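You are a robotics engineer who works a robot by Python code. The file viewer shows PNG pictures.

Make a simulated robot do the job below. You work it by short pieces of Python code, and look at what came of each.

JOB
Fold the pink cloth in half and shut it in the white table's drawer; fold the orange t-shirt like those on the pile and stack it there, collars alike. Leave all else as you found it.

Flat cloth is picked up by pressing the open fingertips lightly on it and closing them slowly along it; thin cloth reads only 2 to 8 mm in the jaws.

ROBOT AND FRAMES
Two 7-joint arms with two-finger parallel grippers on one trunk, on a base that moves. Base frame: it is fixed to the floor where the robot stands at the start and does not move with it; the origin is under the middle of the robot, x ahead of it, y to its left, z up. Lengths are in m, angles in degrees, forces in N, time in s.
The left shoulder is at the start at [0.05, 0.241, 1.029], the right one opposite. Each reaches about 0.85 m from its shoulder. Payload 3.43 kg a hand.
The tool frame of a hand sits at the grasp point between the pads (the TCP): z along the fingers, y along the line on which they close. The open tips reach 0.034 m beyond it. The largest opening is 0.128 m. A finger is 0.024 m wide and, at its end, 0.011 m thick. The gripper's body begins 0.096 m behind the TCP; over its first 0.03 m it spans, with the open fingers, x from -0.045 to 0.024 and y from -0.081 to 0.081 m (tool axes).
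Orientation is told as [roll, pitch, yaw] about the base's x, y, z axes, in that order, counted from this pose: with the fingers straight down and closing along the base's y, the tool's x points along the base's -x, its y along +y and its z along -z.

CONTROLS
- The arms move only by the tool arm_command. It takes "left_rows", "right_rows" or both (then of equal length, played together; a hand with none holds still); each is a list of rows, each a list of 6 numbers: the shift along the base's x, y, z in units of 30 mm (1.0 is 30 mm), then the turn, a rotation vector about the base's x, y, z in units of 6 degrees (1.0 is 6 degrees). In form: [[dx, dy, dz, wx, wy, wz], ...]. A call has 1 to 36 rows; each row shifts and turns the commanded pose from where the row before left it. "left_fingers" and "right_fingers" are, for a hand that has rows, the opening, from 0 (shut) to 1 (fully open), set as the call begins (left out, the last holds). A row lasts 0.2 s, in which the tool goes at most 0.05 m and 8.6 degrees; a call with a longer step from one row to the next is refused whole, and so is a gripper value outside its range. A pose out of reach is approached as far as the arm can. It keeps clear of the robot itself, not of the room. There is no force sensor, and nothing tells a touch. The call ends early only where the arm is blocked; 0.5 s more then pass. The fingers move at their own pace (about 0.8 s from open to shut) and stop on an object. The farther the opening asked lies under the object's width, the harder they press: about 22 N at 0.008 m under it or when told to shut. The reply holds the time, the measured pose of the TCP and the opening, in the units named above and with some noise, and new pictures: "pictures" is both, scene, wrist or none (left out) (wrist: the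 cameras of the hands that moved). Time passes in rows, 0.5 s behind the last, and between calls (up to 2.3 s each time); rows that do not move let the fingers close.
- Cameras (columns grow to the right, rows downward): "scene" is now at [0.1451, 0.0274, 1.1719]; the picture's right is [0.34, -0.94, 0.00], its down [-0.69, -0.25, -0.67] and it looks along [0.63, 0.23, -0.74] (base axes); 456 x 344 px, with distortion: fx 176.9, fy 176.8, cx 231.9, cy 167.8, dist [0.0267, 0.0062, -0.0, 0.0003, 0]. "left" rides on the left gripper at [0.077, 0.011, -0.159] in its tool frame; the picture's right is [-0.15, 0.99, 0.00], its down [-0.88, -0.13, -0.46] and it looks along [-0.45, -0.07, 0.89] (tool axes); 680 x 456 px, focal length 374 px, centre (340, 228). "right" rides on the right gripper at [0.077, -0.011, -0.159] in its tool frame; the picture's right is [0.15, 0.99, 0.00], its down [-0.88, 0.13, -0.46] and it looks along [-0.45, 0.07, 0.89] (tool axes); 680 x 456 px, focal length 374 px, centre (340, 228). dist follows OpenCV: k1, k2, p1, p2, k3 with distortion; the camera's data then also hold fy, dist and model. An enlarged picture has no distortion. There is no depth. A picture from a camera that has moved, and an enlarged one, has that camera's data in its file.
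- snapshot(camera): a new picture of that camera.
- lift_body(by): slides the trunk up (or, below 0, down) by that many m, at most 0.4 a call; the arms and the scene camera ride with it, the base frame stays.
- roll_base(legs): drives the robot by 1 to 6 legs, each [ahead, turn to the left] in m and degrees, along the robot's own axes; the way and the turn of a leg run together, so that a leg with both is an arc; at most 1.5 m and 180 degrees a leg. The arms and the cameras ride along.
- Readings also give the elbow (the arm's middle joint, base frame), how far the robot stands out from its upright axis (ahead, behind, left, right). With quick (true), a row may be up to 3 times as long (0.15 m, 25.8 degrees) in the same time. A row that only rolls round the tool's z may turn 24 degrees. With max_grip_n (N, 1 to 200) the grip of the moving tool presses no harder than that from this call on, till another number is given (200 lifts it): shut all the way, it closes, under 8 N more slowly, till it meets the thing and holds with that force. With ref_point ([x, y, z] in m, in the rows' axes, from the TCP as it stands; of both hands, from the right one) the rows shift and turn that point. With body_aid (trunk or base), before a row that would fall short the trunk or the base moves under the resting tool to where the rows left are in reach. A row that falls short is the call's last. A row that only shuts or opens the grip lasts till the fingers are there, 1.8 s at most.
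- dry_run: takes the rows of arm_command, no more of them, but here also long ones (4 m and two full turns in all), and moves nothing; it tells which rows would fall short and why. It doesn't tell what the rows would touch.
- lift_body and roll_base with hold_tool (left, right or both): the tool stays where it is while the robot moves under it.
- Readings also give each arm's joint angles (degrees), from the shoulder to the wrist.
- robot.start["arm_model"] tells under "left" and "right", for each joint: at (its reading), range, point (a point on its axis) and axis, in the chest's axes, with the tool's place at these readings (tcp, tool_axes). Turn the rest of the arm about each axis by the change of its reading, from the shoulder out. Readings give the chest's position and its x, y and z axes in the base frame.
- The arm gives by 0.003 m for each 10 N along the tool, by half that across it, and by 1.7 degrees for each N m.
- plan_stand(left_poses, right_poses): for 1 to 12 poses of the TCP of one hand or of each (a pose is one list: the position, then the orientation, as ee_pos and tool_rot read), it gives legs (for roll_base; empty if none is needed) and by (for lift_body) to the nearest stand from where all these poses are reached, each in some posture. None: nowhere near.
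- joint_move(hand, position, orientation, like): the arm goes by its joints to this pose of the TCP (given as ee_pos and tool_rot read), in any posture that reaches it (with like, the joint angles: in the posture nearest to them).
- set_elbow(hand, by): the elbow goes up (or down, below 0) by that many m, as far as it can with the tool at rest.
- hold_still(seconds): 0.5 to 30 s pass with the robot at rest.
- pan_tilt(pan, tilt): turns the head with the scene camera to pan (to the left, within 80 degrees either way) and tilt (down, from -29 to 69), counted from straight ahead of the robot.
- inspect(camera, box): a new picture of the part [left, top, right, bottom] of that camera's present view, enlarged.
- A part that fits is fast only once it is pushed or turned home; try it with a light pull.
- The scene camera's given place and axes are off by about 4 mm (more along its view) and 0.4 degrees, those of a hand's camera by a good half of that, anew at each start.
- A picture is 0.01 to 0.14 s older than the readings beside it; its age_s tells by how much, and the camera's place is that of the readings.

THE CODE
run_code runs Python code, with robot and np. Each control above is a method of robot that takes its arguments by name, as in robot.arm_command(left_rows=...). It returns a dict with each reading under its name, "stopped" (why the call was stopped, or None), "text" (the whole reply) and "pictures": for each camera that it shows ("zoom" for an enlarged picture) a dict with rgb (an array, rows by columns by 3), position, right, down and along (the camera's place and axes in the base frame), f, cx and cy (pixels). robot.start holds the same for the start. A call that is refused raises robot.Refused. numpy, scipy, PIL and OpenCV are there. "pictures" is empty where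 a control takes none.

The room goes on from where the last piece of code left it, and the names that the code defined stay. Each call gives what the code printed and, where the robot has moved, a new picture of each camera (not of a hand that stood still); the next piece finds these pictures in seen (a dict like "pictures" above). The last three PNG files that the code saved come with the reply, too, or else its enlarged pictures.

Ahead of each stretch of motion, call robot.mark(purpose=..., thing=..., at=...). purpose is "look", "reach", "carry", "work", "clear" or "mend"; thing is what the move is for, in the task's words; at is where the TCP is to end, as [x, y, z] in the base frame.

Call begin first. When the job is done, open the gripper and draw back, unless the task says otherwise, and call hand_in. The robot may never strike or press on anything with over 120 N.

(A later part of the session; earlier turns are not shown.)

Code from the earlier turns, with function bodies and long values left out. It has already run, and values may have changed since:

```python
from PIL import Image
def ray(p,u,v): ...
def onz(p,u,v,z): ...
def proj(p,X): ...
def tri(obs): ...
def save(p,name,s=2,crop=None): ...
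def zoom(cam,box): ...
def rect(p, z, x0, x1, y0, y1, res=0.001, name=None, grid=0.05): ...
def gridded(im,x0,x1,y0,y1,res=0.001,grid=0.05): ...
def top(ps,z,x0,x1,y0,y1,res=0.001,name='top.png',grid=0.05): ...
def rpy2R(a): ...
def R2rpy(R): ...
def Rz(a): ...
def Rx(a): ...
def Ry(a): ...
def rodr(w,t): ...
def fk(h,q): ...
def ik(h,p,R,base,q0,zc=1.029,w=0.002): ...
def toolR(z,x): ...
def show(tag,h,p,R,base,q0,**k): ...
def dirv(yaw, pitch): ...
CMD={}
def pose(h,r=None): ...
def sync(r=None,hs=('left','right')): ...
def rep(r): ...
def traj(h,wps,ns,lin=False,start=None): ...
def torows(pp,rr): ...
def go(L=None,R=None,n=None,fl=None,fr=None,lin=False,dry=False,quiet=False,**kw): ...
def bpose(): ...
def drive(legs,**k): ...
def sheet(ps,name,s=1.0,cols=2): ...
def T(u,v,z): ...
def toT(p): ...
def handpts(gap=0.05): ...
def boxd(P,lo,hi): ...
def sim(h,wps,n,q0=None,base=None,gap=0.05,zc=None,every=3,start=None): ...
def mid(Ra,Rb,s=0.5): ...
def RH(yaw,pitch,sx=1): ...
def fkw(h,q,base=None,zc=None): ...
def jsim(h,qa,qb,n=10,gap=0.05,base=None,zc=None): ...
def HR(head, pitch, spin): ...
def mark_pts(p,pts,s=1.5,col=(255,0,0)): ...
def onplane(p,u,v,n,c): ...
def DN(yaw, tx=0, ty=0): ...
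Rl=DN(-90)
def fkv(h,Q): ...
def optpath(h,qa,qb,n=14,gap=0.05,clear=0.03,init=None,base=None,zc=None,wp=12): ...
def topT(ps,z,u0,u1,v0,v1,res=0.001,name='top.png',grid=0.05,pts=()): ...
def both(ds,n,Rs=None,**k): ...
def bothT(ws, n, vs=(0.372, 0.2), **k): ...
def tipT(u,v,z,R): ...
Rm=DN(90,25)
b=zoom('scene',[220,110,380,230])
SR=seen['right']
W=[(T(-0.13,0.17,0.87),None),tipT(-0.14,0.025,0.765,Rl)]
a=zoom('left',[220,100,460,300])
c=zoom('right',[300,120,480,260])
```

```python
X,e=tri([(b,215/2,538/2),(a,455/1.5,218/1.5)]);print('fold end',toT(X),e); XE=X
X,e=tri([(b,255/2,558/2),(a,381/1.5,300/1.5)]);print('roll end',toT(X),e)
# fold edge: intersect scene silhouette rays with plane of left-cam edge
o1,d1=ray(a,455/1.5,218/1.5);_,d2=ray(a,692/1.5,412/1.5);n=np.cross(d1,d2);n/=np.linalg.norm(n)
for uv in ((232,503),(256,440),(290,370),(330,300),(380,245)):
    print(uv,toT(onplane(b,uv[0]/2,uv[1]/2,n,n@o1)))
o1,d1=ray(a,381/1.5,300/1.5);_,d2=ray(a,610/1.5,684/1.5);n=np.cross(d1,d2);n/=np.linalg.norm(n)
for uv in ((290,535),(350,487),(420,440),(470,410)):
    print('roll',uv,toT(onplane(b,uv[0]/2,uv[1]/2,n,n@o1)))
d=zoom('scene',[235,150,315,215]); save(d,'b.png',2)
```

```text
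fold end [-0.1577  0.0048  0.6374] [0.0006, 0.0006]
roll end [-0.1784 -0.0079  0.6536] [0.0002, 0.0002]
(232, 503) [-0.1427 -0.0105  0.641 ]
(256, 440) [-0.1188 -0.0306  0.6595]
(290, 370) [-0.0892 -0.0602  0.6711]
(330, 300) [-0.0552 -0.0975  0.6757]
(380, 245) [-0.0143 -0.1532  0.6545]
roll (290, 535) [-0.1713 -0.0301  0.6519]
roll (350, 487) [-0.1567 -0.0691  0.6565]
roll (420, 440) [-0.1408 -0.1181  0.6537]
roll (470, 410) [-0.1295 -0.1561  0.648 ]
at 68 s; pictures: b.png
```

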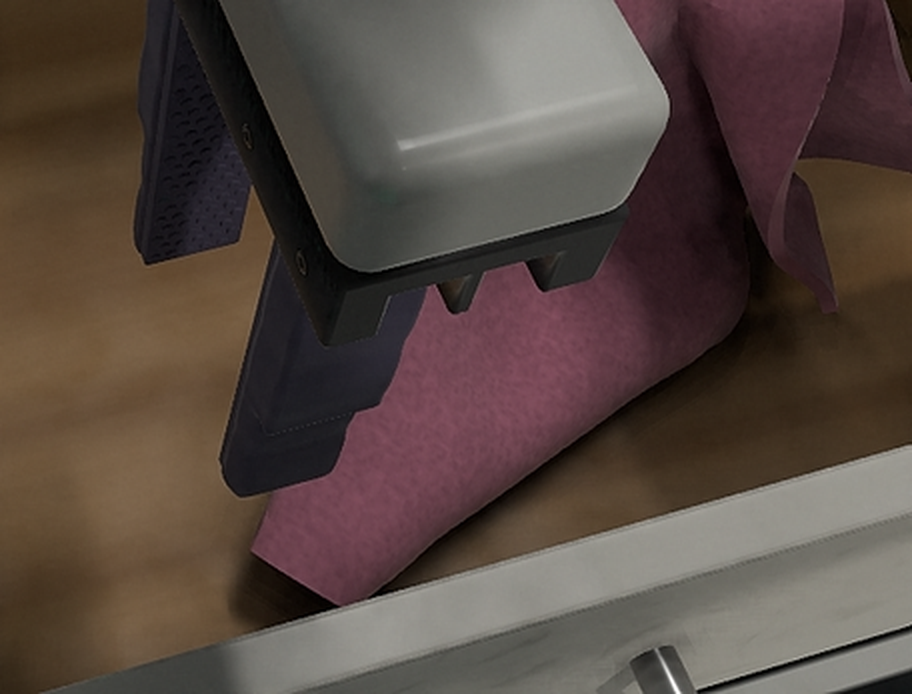

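```python
def tp(h,x,y,z):
    p,R=pose(h); return p+R@np.array([x,y,z])
g=0.025
pts=[tp('left',sx*0.012,sy*g,0.034) for sx in (-1,1) for sy in (-1,1)]+[tp('left',sx*0.012,sy*(g+0.011),0.034) for sx in (-1,1) for sy in (-1,1)]
pts+=[tp('right',sx*0.012,sy*0.013,0.034) for sx in (-1,1) for sy in (-1,1)]
Image.fromarray(mark_pts(d,pts,2)).save('a.png')
Image.fromarray(mark_pts(a,pts,1.5)).save('b.png')
for uv in ((560,410),(590,398),(612,375)):
    X,e=tri([(c,uv[0]/1.2,uv[1]/1.2),(a,381/1.5,300/1.5)]);print('roll end',toT(X),e)
for uv in ((540,412),(500,400),(450,370),(400,352),(350,340)):
    X,e=tri([(c,uv[0]/1.2,uv[1]/1.2),(a,455/1.5,218/1.5)]);print('fold end',uv,toT(X),e)
```

```text
roll end [-0.1699  0.0011  0.6754] [0.0049, 0.0049]
roll end [-0.1738 -0.0011  0.6718] [0.0016, 0.0016]
roll end [-0.177  -0.004   0.6656] [0.0006, 0.0006]
fold end (540, 412) [-0.1594  0.013   0.6668] [0.0044, 0.0044]
fold end (500, 400) [-0.1545  0.0135  0.6639] [0.0009, 0.0009]
fold end (450, 370) [-0.1483  0.0127  0.6564] [0.0078, 0.0078]
fold end (400, 352) [-0.1417  0.0125  0.6528] [0.0147, 0.0147]
fold end (350, 340) [-0.135   0.0124  0.6515] [0.0215, 0.0215]
at 68 s; pictures: a.png, b.png
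```

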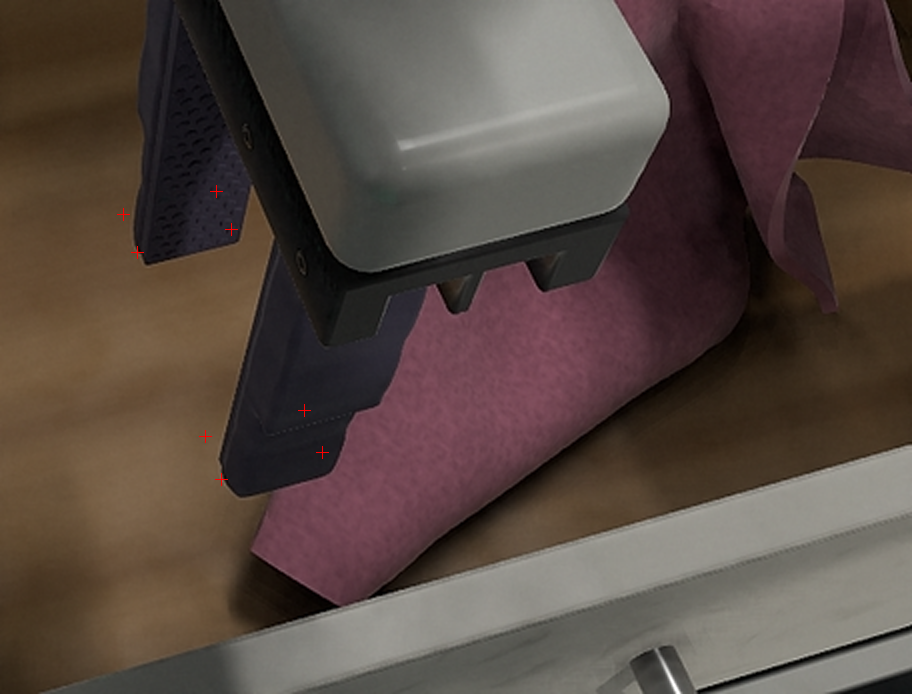

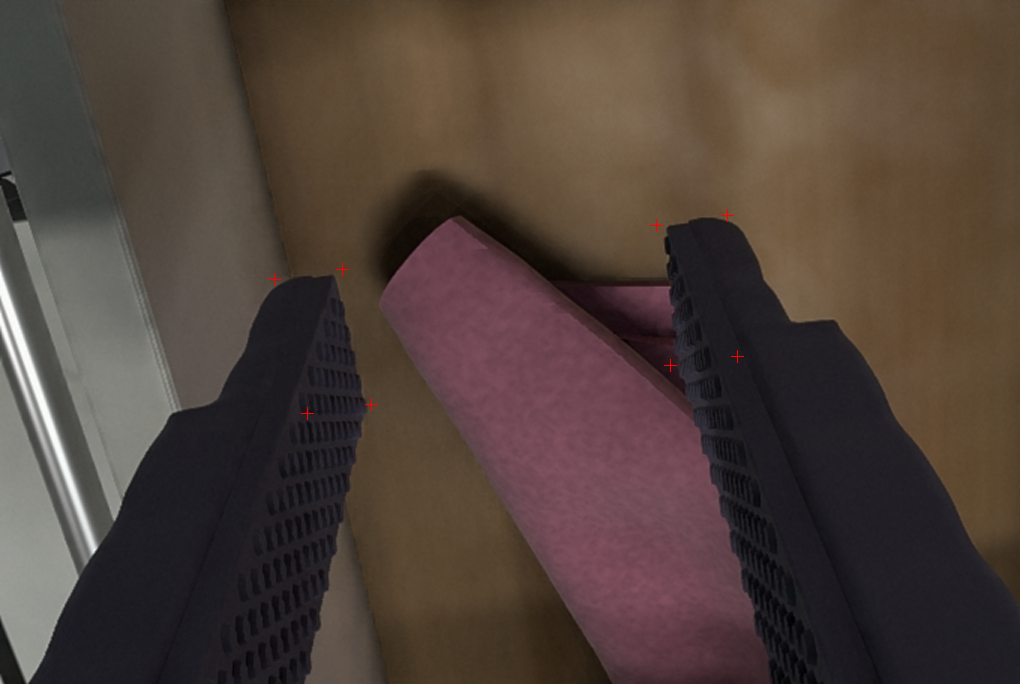

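```python
def fixcam(p,dx=0.0047,dy=0.0079):
    q=dict(p); q['cx']=p['cx']+dx*p['f']; q['cy']=p['cy']+dy*p['f']; return q
Rg=Rz(25)@DN(-90,0,-28)
WL=[tipT(-0.128,-0.002,0.735,Rg)]; WR=[tipT(-0.098,-0.12,0.775,Rm)]
go(L=WL,R=WR,n=7,dry=True)
sim('left',WL+[tipT(-0.16,-0.025,0.675,Rg)],[7,5],gap=0.045,every=4)
robot.mark(purpose='mend',thing='pink cloth',at=list(map(float,WL[-1][0])))
r=go(L=WL,R=WR,n=7,fl=0.045)
a=zoom('left',[220,100,460,300]); save(a,'a.png',1.5)
d=fixcam(zoom('scene',[235,135,335,215])); save(d,'b.png',2)
c=zoom('right',[300,120,480,260]); save(c,'c.png',1.2)
```

```text
left rows 7 max step 0.007 m 5.3 deg
right rows 7 max step 0.005 m 0.0 deg
every row is in reach
4 [0.406 0.363 0.785] [ 86. -12. -88.  73. 101. -88.   5.] err 0.000 0.0 elb [0.38 0.68 1.01] {'top': 0.069, 'drawer': 0.046, 'handle': 0.087, 'floor': 0.096}
8 [0.408 0.35  0.757] [ 79. -12. -87.  64. 106. -87.   6.] err 0.000 0.0 elb [0.38 0.67 0.97] {'top': 0.025, 'drawer': 0.041, 'handle': 0.073, 'floor': 0.064}
12 [0.379 0.329 0.705] [ 73. -15. -92.  64. 102. -81.   7.] err 0.000 0.0 elb [0.37 0.66 0.94] {'top': 0.008, 'drawer': 0.011, 'handle': 0.028, 'floor': 0.012}
t 69.8 stopped None base [0.057, 0.4765, 7.2] chest z 1.0277
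  left [0.4087, 0.3537, 0.7644] [-27.9, 0.2, -61.8] gap 0.0451 q [79.2, -11.7, -86.1, 64.0, 105.6, -88.0, 6.0] dev(mm) [-0.7  0.1 -0.6]
  right [0.4326, 0.2152, 0.8065] [0.0, -25.3, 92.8] gap 0.0042 q [107.0, 89.7, -108.6, 122.3, 110.1, -73.8, -56.4] dev(mm) [ 0.2 -0.3  0.7]
at 71 s; pictures: scene, right, left, a.png, b.png, c.png
```

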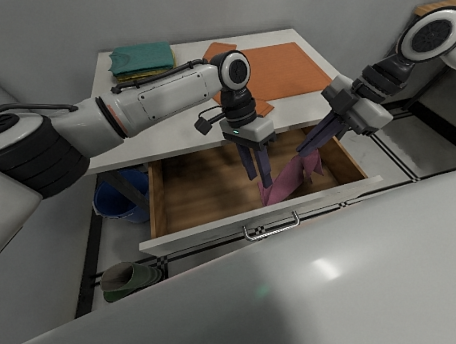

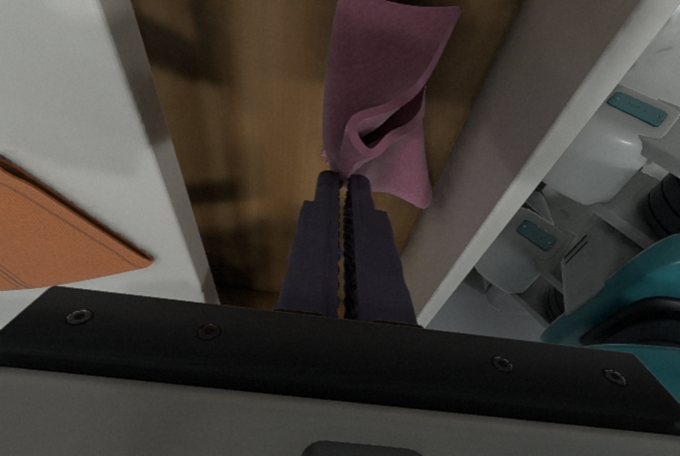

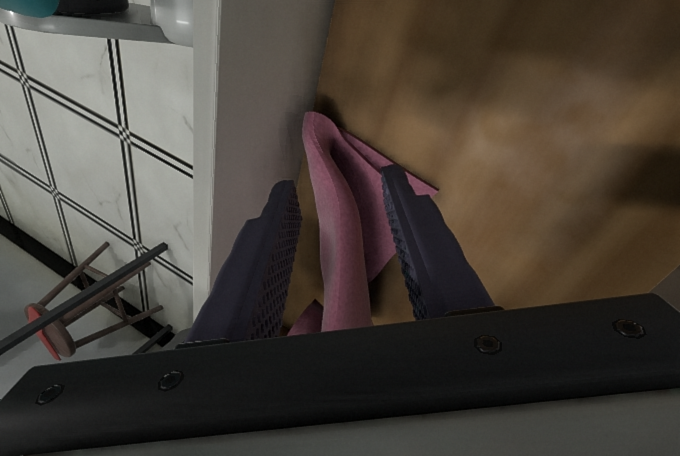

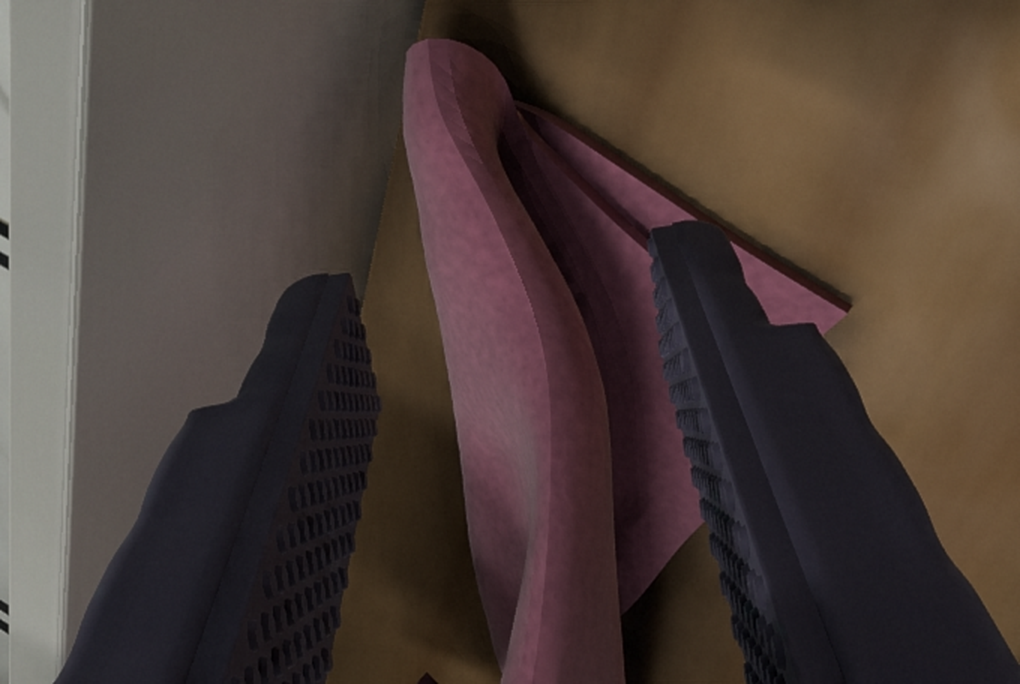

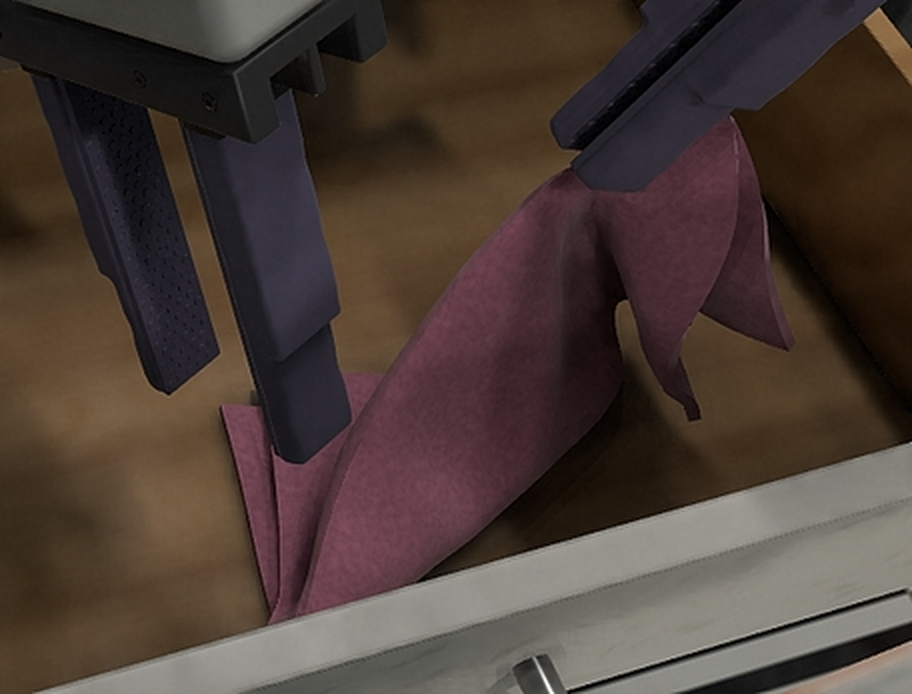

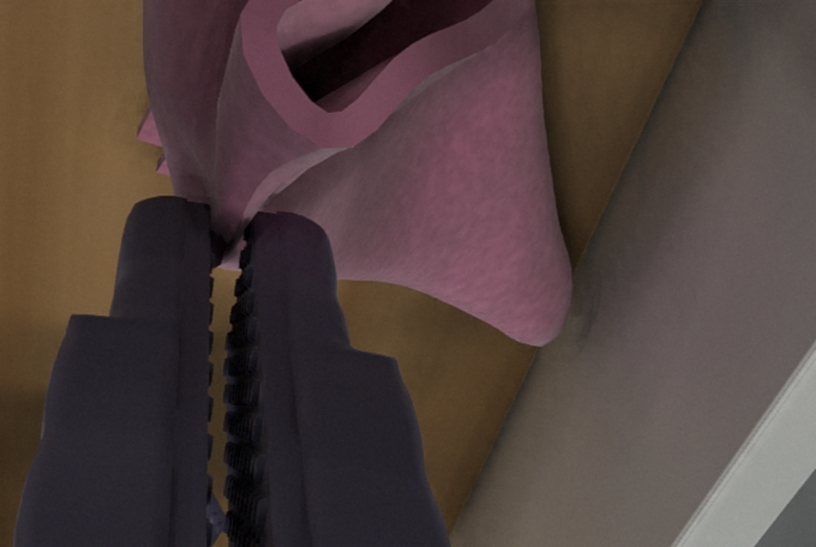

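```python
def curve_tri(pA,A,pB,B):
    B=np.array(B,float); t=np.linspace(0,len(B)-1,200); Bd=np.stack([np.interp(t,np.arange(len(B)),B[:,i]) for i in range(2)],1)
    out=[]
    for uv in A:
        best=min((tri([(pA,*uv),(pB,*w)]) for w in Bd),key=lambda s:s[1][0]); out.append(best[0]); print(np.round(uv),toT(best[0]),best[1])
    return np.array(out)
A=np.array([(450,45),(470,125),(510,215),(560,300),(585,400),(585,520),(570,660)])/1.5
print('with right cam'); C1=curve_tri(a,A,c,np.array([(545,345),(500,332),(450,303),(400,285),(340,279),(220,268)])/1.2)
print('with scene'); C2=curve_tri(a,A,d,np.array([(290,640),(298,600),(320,510),(350,430),(400,350),(470,260),(540,185)])/2)
p,R=pose('left')
print('tool coords',((C1-p)@R).round(3),((C2-p)@R).round(3))
```

```text
with right cam
[300.  30.] [-0.1839  0.0047  0.6624] [0.0, 0.0]
[313.  83.] [-0.1724 -0.0068  0.6688] [0.0001, 0.0001]
[340. 143.] [-0.1559 -0.0187  0.6745] [0.0, 0.0]
[373. 200.] [-0.1377 -0.0273  0.6817] [0.0001, 0.0001]
[390. 267.] [-0.1224 -0.0385  0.6933] [0.0001, 0.0001]
[390. 347.] [-0.1105 -0.0536  0.7083] [0.0001, 0.0001]
[380. 440.] [-0.1013 -0.0718  0.7259] [0.0017, 0.0017]
with scene
[300.  30.] [-0.1848 -0.0019  0.6601] [0.0052, 0.0052]
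[313.  83.] [-0.1764 -0.0115  0.6594] [0.0, 0.0]
[340. 143.] [-0.1588 -0.0227  0.6671] [0.0002, 0.0002]
[373. 200.] [-0.1413 -0.035   0.6696] [0.0001, 0.0001]
[390. 267.] [-0.1259 -0.0479  0.6798] [0.0001, 0.0001]
[390. 347.] [-0.1131 -0.0644  0.6956] [0.0001, 0.0001]
[380. 440.] [-0.1016 -0.0835  0.7142] [0.0002, 0.0002]
tool coords [[ 0.029 -0.008  0.12 ]
 [ 0.014 -0.006  0.111]
 [-0.004 -0.     0.102]
 [-0.019  0.008  0.089]
 [-0.036  0.01   0.075]
 [-0.055  0.007  0.059]
 [-0.075 -0.     0.044]] [[ 0.023 -0.01   0.123]
 [ 0.011 -0.007  0.122]
 [-0.006 -0.001  0.11 ]
 [-0.025  0.008  0.103]
 [-0.043  0.01   0.09 ]
 [-0.063  0.007  0.074]
 [-0.086  0.     0.056]]
at 71 s; pictures: none, as the robot has not moved
```

```python
Rg=Rz(30)@DN(-90,-22,-14)
print(Rg[:,2])
WL=[tipT(-0.128,-0.022,0.71,Rg)]; WR=[tipT(-0.095,-0.12,0.797,Rm)]
go(L=WL,R=WR,n=5,dry=True)
sim('left',WL+[tipT(-0.145,-0.031,0.664,Rg)],[5,5],gap=0.035,every=5)
robot.mark(purpose='mend',thing='pink cloth',at=list(map(float,WL[-1][0])))
r=go(L=WL,R=WR,n=5,fl=0.036)
a=zoom('left',[220,100,460,300]); save(a,'a.png',1.5)
d=fixcam(zoom('scene',[235,135,335,215])); save(d,'b.png',2)
c=zoom('right',[300,120,480,260]); save(c,'c.png',1.2)
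```

```text
[-0.0042 -0.4366 -0.8996]
left rows 5 max step 0.006 m 5.4 deg
right rows 5 max step 0.004 m 0.0 deg
every row is in reach
5 [0.397 0.341 0.741] [ 77.   1. -92.  98.  77. -64.  30.] err 0.000 0.0 elb [0.38 0.74 0.96] {'top': 0.057, 'drawer': 0.042, 'handle': 0.063, 'floor': 0.052}
10 [0.38  0.331 0.695] [ 73.  -1. -96.  96.  71. -60.  33.] err 0.000 0.0 elb [0.37 0.73 0.93] {'top': 0.049, 'drawer': 0.019, 'handle': 0.042, 'floor': 0.006}
t 72.2 stopped None base [0.057, 0.4765, 7.2] chest z 1.0274
  left [0.3962, 0.3409, 0.7397] [-13.8, -22.0, -57.1] gap 0.0361 q [79.6, 0.6, -94.0, 97.4, 79.2, -61.6, 30.4] dev(mm) [-0.3 -0.1 -0.9]
  right [0.4349, 0.2154, 0.8281] [0.1, -25.4, 92.8] gap 0.0042 q [108.9, 89.2, -106.2, 121.7, 112.2, -77.2, -55.1] dev(mm) [-0.5 -0.3  0.3]
at 72 s; pictures: scene, right, left, a.png, b.png, c.png
```

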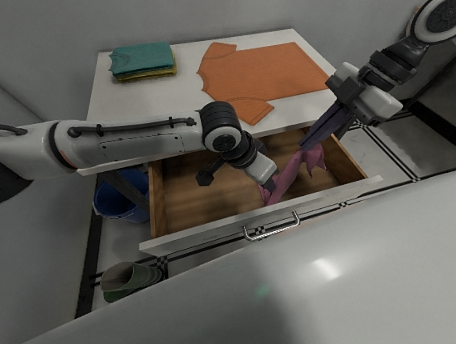

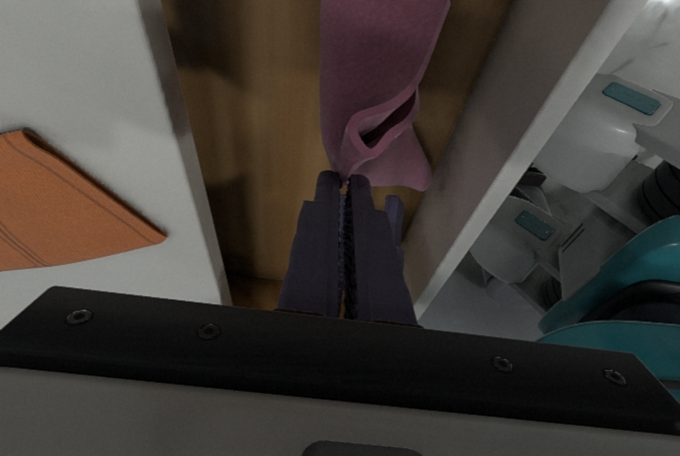

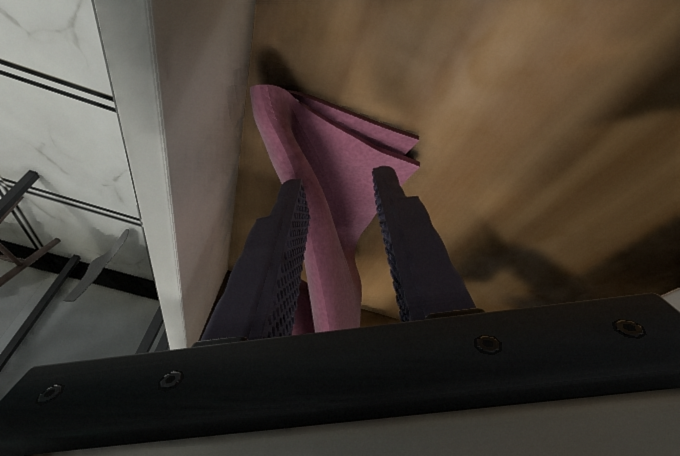

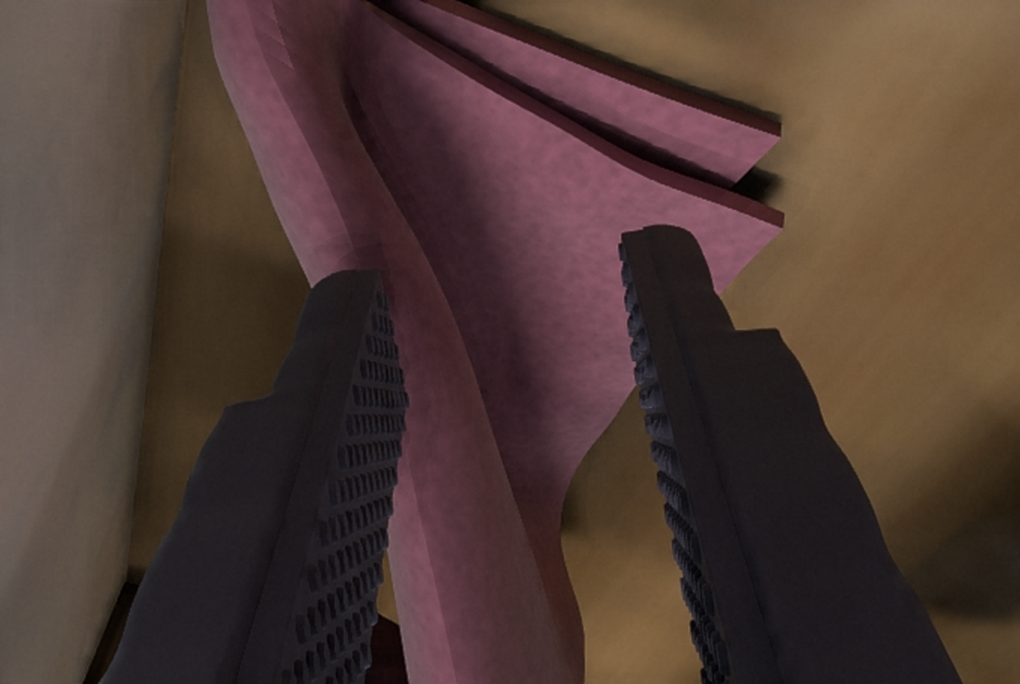

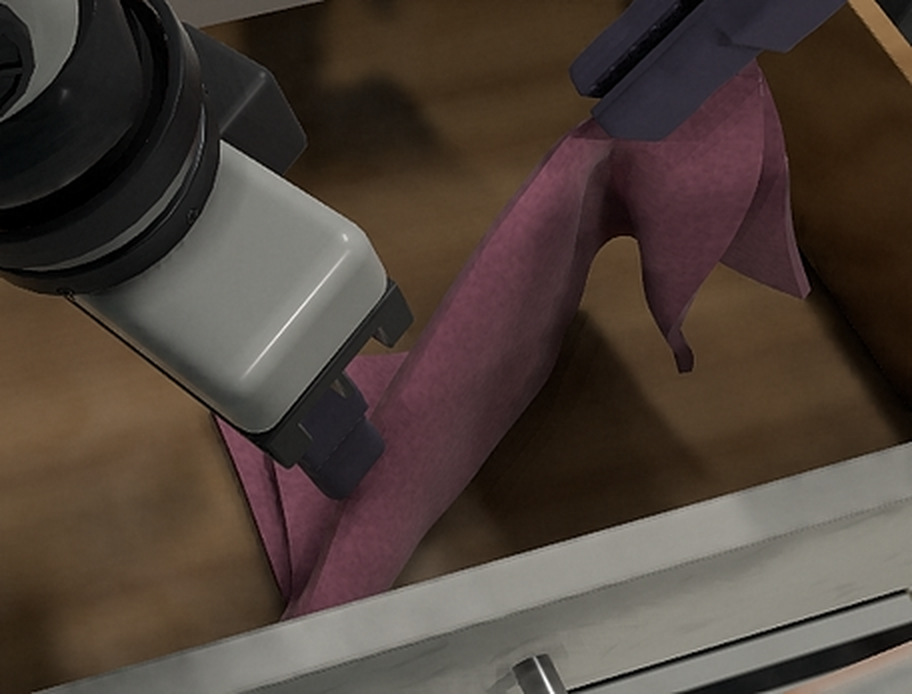

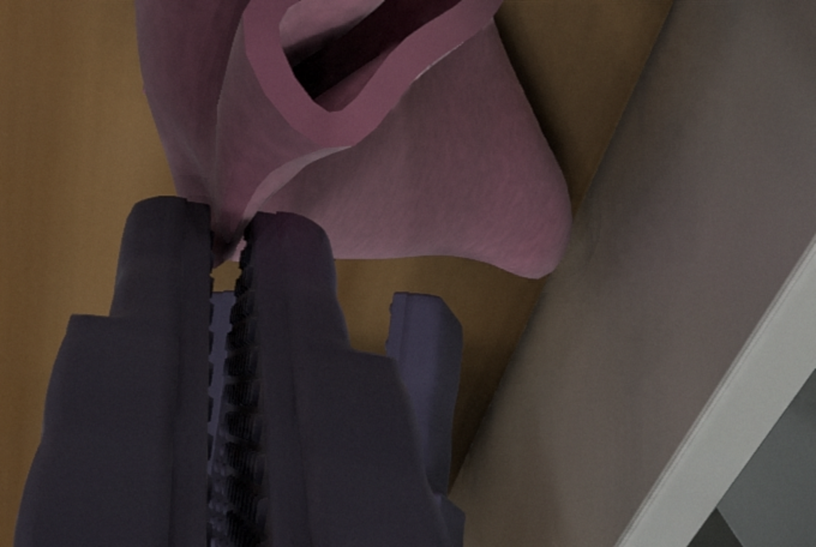

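```python
A=np.array([(265,0),(305,90),(350,180),(395,270),(435,370),(465,480),(485,600)])/1.5
C1=curve_tri(a,A,c,np.array([(545,276),(500,268),(450,257),(400,257),(340,260),(230,262)])/1.2)
C2=curve_tri(a,A,d,np.array([(272,650),(283,612),(330,510),(385,395),(440,300),(500,210),(570,130)])/2)
p,R=pose('left')
print('tool coords',((C1-p)@R).round(3),((C2-p)@R).round(3))
```

```text
[177.   0.] [-0.1821 -0.0065  0.6723] [0.0001, 0.0001]
[203.  60.] [-0.1717 -0.015   0.6803] [0.0001, 0.0001]
[233. 120.] [-0.1601 -0.0236  0.688 ] [0.0, 0.0]
[263. 180.] [-0.1482 -0.0312  0.6974] [0.0, 0.0]
[290. 247.] [-0.1366 -0.0401  0.7084] [0.0001, 0.0001]
[310. 320.] [-0.1257 -0.0507  0.7211] [0.0, 0.0]
[323. 400.] [-0.1157 -0.0634  0.7353] [0.0001, 0.0001]
[177.   0.] [-0.1809 -0.0021  0.6782] [0.0, 0.0]
[203.  60.] [-0.171  -0.0113  0.6846] [0.0, 0.0]
[233. 120.] [-0.1598 -0.0223  0.6897] [0.0002, 0.0002]
[263. 180.] [-0.1482 -0.0337  0.695 ] [0.0, 0.0]
[290. 247.] [-0.1362 -0.0459  0.7034] [0.0, 0.0]
[310. 320.] [-0.1249 -0.058   0.7156] [0.0002, 0.0002]
[323. 400.] [-0.1144 -0.0714  0.7304] [0.0001, 0.0001]
tool coords [[ 0.051 -0.033  0.062]
 [ 0.036 -0.029  0.058]
 [ 0.021 -0.024  0.055]
 [ 0.006 -0.019  0.049]
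 [-0.01  -0.015  0.043]
 [-0.029 -0.012  0.036]
 [-0.049 -0.011  0.028]] [[ 0.052 -0.032  0.055]
 [ 0.037 -0.028  0.053]
 [ 0.022 -0.024  0.052]
 [ 0.005 -0.019  0.052]
 [-0.013 -0.015  0.05 ]
 [-0.033 -0.013  0.044]
 [-0.054 -0.012  0.036]]
at 72 s; pictures: none, as the robot has not moved
```

```python
p,R=CMD['left']
WL=[(p+R@np.array([0.012,-0.0205,0.006]),None),(p+R@np.array([0.013,-0.021,0.034]),None)]
sim('left',WL,[3,3],gap=0.03,every=3)
robot.mark(purpose='mend',thing='pink cloth',at=list(map(float,WL[-1][0])))
r=go(L=WL,n=[3,4],fl=0.03)
a=zoom('left',[220,100,460,300]); save(a,'a.png',1.2)
d=fixcam(zoom('scene',[235,135,335,215])); save(d,'b.png',2)
```

```text
3 [0.373 0.338 0.735] [ 79.   0. -95. 102.  76. -61.  36.] err 0.000 0.0 elb [0.38 0.74 0.97] {'top': 0.07, 'drawer': 0.021, 'handle': 0.04, 'floor': 0.047}
6 [0.372 0.327 0.71 ] [ 76.  -2. -98.  98.  73. -59.  36.] err 0.000 0.0 elb [0.38 0.73 0.95] {'top': 0.06, 'drawer': 0.013, 'handle': 0.036, 'floor': 0.022}
t 74.1 stopped None base [0.057, 0.4765, 7.2] chest z 1.0274
  left [0.371, 0.3265, 0.7095] [-13.9, -21.9, -57.1] gap 0.0301 q [76.2, -2.0, -97.2, 97.9, 73.5, -59.8, 35.0] dev(mm) [-0.7 -0.2 -0.3]
  right [0.4349, 0.2154, 0.8279] [0.1, -25.4, 92.8] gap 0.0042 q [108.9, 89.2, -106.2, 121.7, 112.2, -77.1, -55.1] dev(mm) [-0.5 -0.3  0.1]
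at 74 s; pictures: scene, left, a.png, b.png
```

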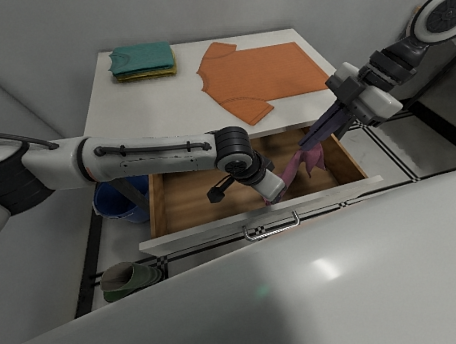

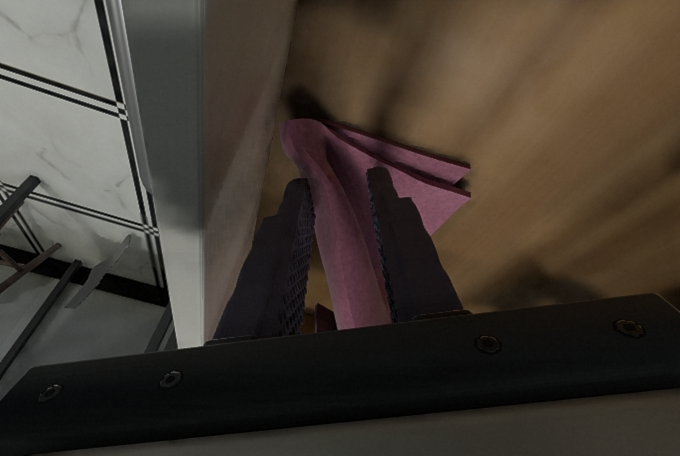

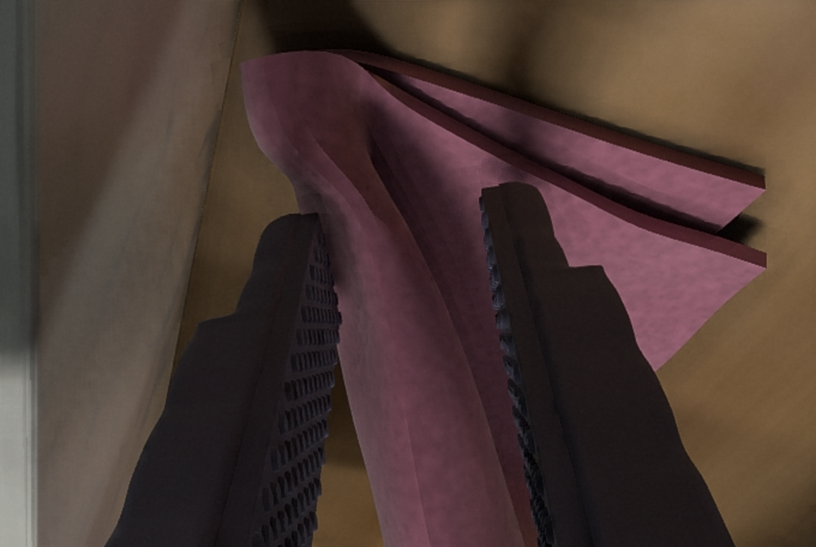

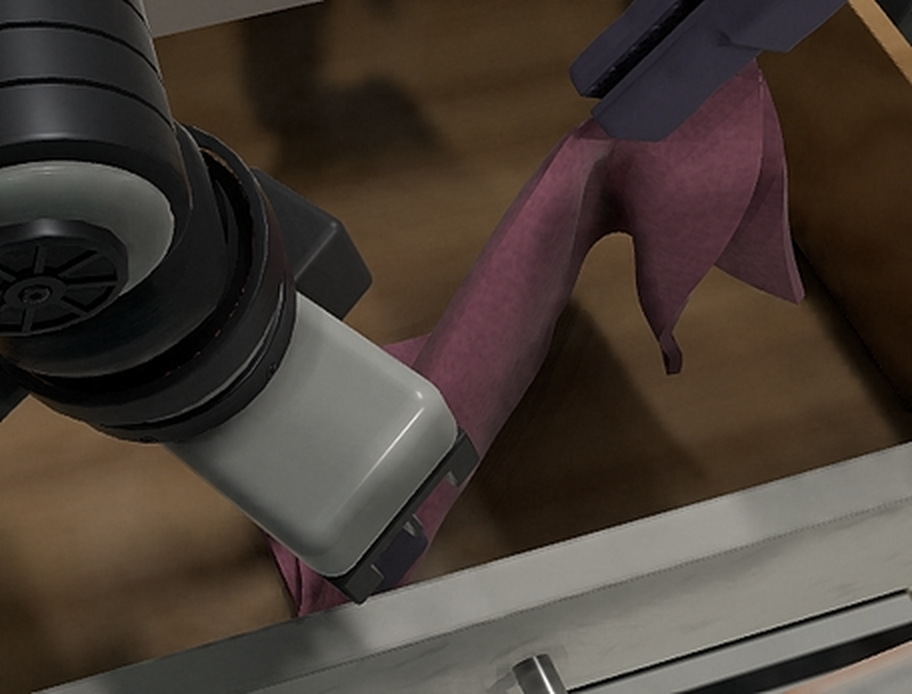

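```python
r=go(L=[(None,None)],n=6,fl=0,max_grip_n=7.5)
if r['left_finger_gap']>0.0035:
    Rl2=DN(-90,8); Rr2=DN(90,18)
    WL=[tipT(-0.125,0.02,0.74,mid(CMD['left'][1],Rl2,0.5)),tipT(-0.06,0.11,0.80,Rl2)]
    WR=[tipT(-0.085,-0.11,0.80,mid(Rm,Rr2,0.5)),tipT(-0.06,-0.045,0.80,Rr2)]
    pa,_=traj('left',WL,[7,8]);pb,_=traj('right',WR,[7,8]);ra=traj('left',WL,[7,8])[1];rb=traj('right',WR,[7,8])[1]
    print(np.linalg.norm(pa+0.034*ra.as_matrix()[:,:,2]-pb-0.034*rb.as_matrix()[:,:,2],axis=1))
    go(L=WL,R=WR,n=[7,8],dry=True)
    robot.mark(purpose='mend',thing='pink cloth',at=list(map(float,WL[-1][0])))
    r=go(L=WL,R=WR,n=[7,8],fl=0,fr=0,max_grip_n=15)
    d=fixcam(zoom('scene',[170,100,350,235])); save(d,'b.png',2)
```

```text
t 77.7 stopped None base [0.057, 0.4765, 7.2] chest z 1.0274
  left [0.371, 0.3266, 0.7098] [-13.8, -22.0, -57.1] gap 0.0055 q [76.2, -2.0, -97.2, 98.0, 73.4, -59.7, 35.1] dev(mm) [-0.7 -0.1 -0. ]
  right [0.4349, 0.2154, 0.8279] [0.1, -25.4, 92.8] gap 0.0042 q [108.9, 89.2, -106.2, 121.7, 112.2, -77.1, -55.1] dev(mm) [-0.5 -0.3  0.1]
[0.1566 0.1534 0.1508 0.1488 0.1475 0.1471 0.1474 0.1487 0.15   0.1509
 0.1516 0.1521 0.1525 0.1531 0.1538 0.155 ]
left rows 15 max step 0.017 m 3.1 deg
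right rows 15 max step 0.012 m 0.5 deg
every row is in reach
t 81.1 stopped None base [0.057, 0.4765, 7.2] chest z 1.0284
  left [0.457, 0.4566, 0.8329] [0.2, 8.0, -86.6] gap 0.0051 q [98.4, -4.7, -92.3, 81.7, 97.5, -96.2, -7.7] dev(mm) [-0.4 -0.3 -0.8]
  right [0.4653, 0.2971, 0.8328] [0.3, -18.6, 92.8] gap 0.0042 q [113.1, 68.1, -111.1, 120.3, 109.0, -71.4, -37.6] dev(mm) [-0.8  0.8  0.5]
at 82 s; pictures: scene, right, left, b.png
```

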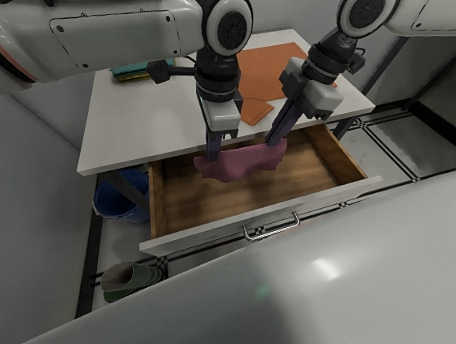

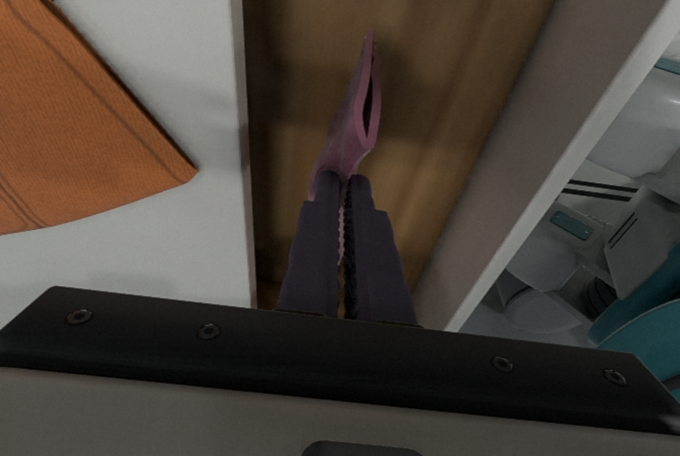

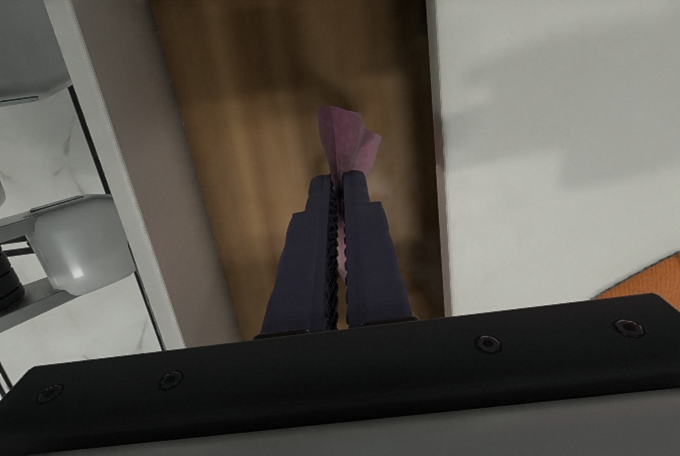

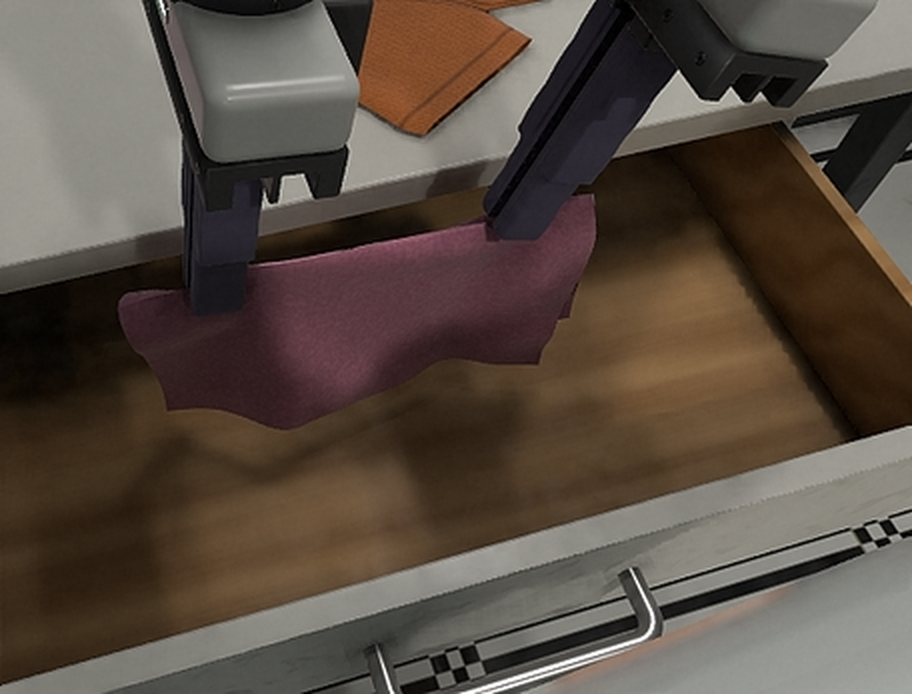

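```python
Rl3=DN(-90,17)
ws=[(-0.036,0.782),(-0.04,0.765),(-0.064,0.742),(-0.108,0.70),(-0.143,0.666)]
WL=[tipT(u,0.112,z,Rl3) for u,z in ws]; WR=[tipT(u,-0.046,z,Rr2) for u,z in ws]
ns=[5,2,4,6,6]
go(L=WL,R=WR,n=ns,dry=True)
sim('left',WL,ns,gap=0.006,every=5)
robot.mark(purpose='mend',thing='pink cloth',at=list(map(float,WR[-1][0])))
r=go(L=WL,R=WR,n=ns)
d=fixcam(zoom('scene',[170,120,350,255])); save(d,'b.png',2)
```

```text
left rows 23 max step 0.011 m 1.8 deg
right rows 23 max step 0.011 m 0.0 deg
every row is in reach
5 [0.482 0.455 0.815] [  98.  -14.  -97.   68.   96. -101.  -14.] err 0.000 0.0 elb [0.38 0.67 1.06] {'top': 0.022, 'drawer': 0.156, 'handle': 0.189, 'floor': 0.131}
10 [0.46  0.454 0.78 ] [ 95. -13. -99.  73.  95. -98.  -9.] err 0.000 0.0 elb [0.38 0.67 1.05] {'top': 0.04, 'drawer': 0.13, 'handle': 0.157, 'floor': 0.097}
15 [0.424 0.452 0.746] [  92.  -12. -102.   81.   93.  -95.   -2.] err 0.000 0.0 elb [0.38 0.67 1.03] {'top': 0.049, 'drawer': 0.084, 'handle': 0.115, 'floor': 0.063}
20 [0.391 0.45  0.715] [  89.  -13. -105.   86.   91.  -92.    5.] err 0.000 0.0 elb [0.38 0.67 1.02] {'top': 0.048, 'drawer': 0.047, 'handle': 0.078, 'floor': 0.032}
23 [0.375 0.449 0.699] [  87.  -13. -106.   88.   90.  -91.    7.] err 0.000 0.0 elb [0.38 0.67 1.01] {'top': 0.062, 'drawer': 0.031, 'handle': 0.058, 'floor': 0.015}
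t 87.3 stopped None base [0.057, 0.4765, 7.2] chest z 1.0274
  left [0.375, 0.4483, 0.6984] [0.0, 17.0, -86.8] gap 0.0051 q [86.5, -13.3, -106.0, 87.1, 89.4, -91.6, 6.9] dev(mm) [ 0.3 -0.9 -0.1]
  right [0.3833, 0.2921, 0.6996] [-0.1, -18.5, 93.1] gap 0.0042 q [97.6, 74.9, -123.0, 134.1, 82.1, -53.8, -28.6] dev(mm) [0.  1.3 1.3]
at 87 s; pictures: scene, right, left, b.png
```

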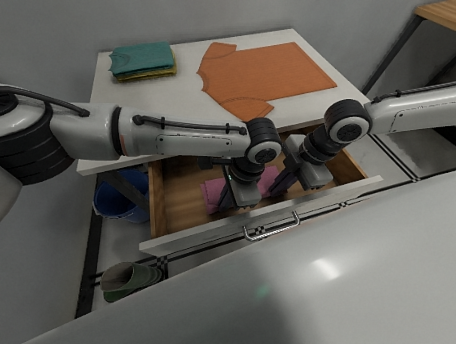

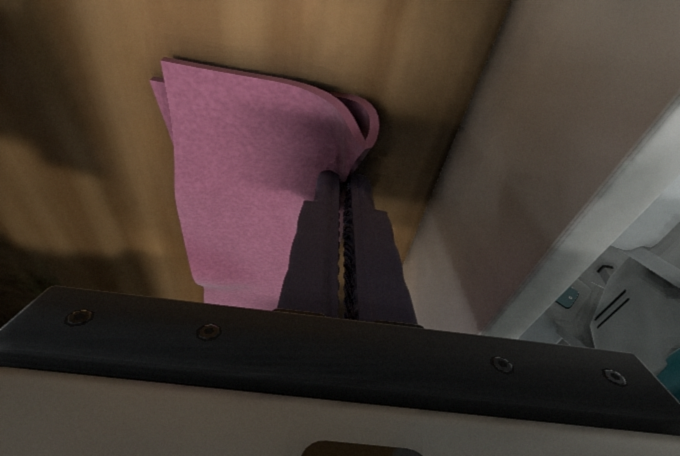

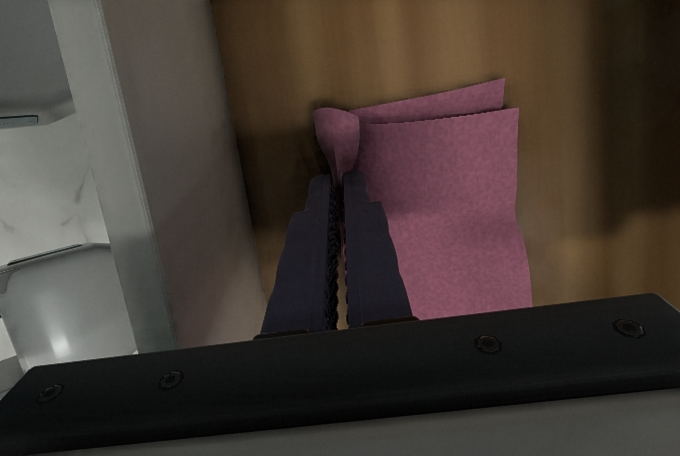

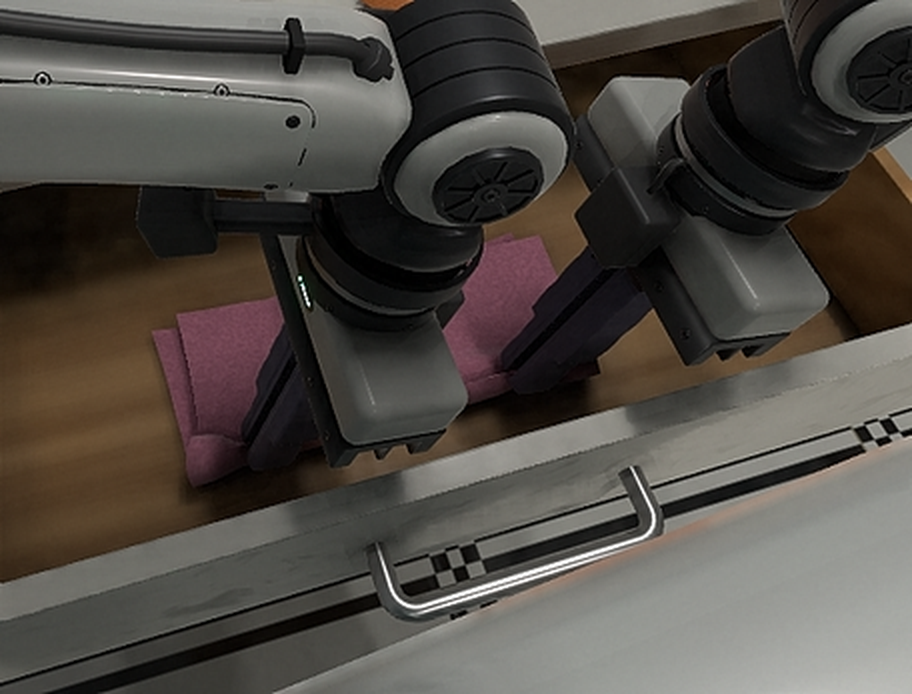

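```python
robot.mark(purpose='clear',thing='pink cloth',at=list(map(float,tipT(-0.145,-0.046,0.72,Rr2)[0])))
r=go(L=[tipT(-0.146,0.112,0.668,Rl3)],R=[tipT(-0.146,-0.046,0.668,Rr2)],n=3,fl=0.046,fr=0.046,max_grip_n=200,quiet=True)
r=go(L=[tipT(-0.146,0.112,0.72,Rl3)],R=[tipT(-0.146,-0.05,0.72,Rr2)],n=5)
d=fixcam(zoom('scene',[170,120,350,255])); save(d,'b.png',2)
```

```text
t 90.0 stopped None base [0.057, 0.4765, 7.2] chest z 1.0273
  left [0.3708, 0.449, 0.7521] [0.1, 17.2, -86.7] gap 0.0458 q [92.5, -12.3, -100.9, 90.5, 94.7, -95.6, 8.2] dev(mm) [-0.9 -0.  -0.4]
  right [0.3798, 0.2863, 0.7528] [0.2, -17.8, 93.0] gap 0.0458 q [105.7, 79.0, -118.9, 137.9, 91.0, -63.1, -29.9] dev(mm) [-0.7 -0.4  0.5]
at 90 s; pictures: scene, right, left, b.png
```

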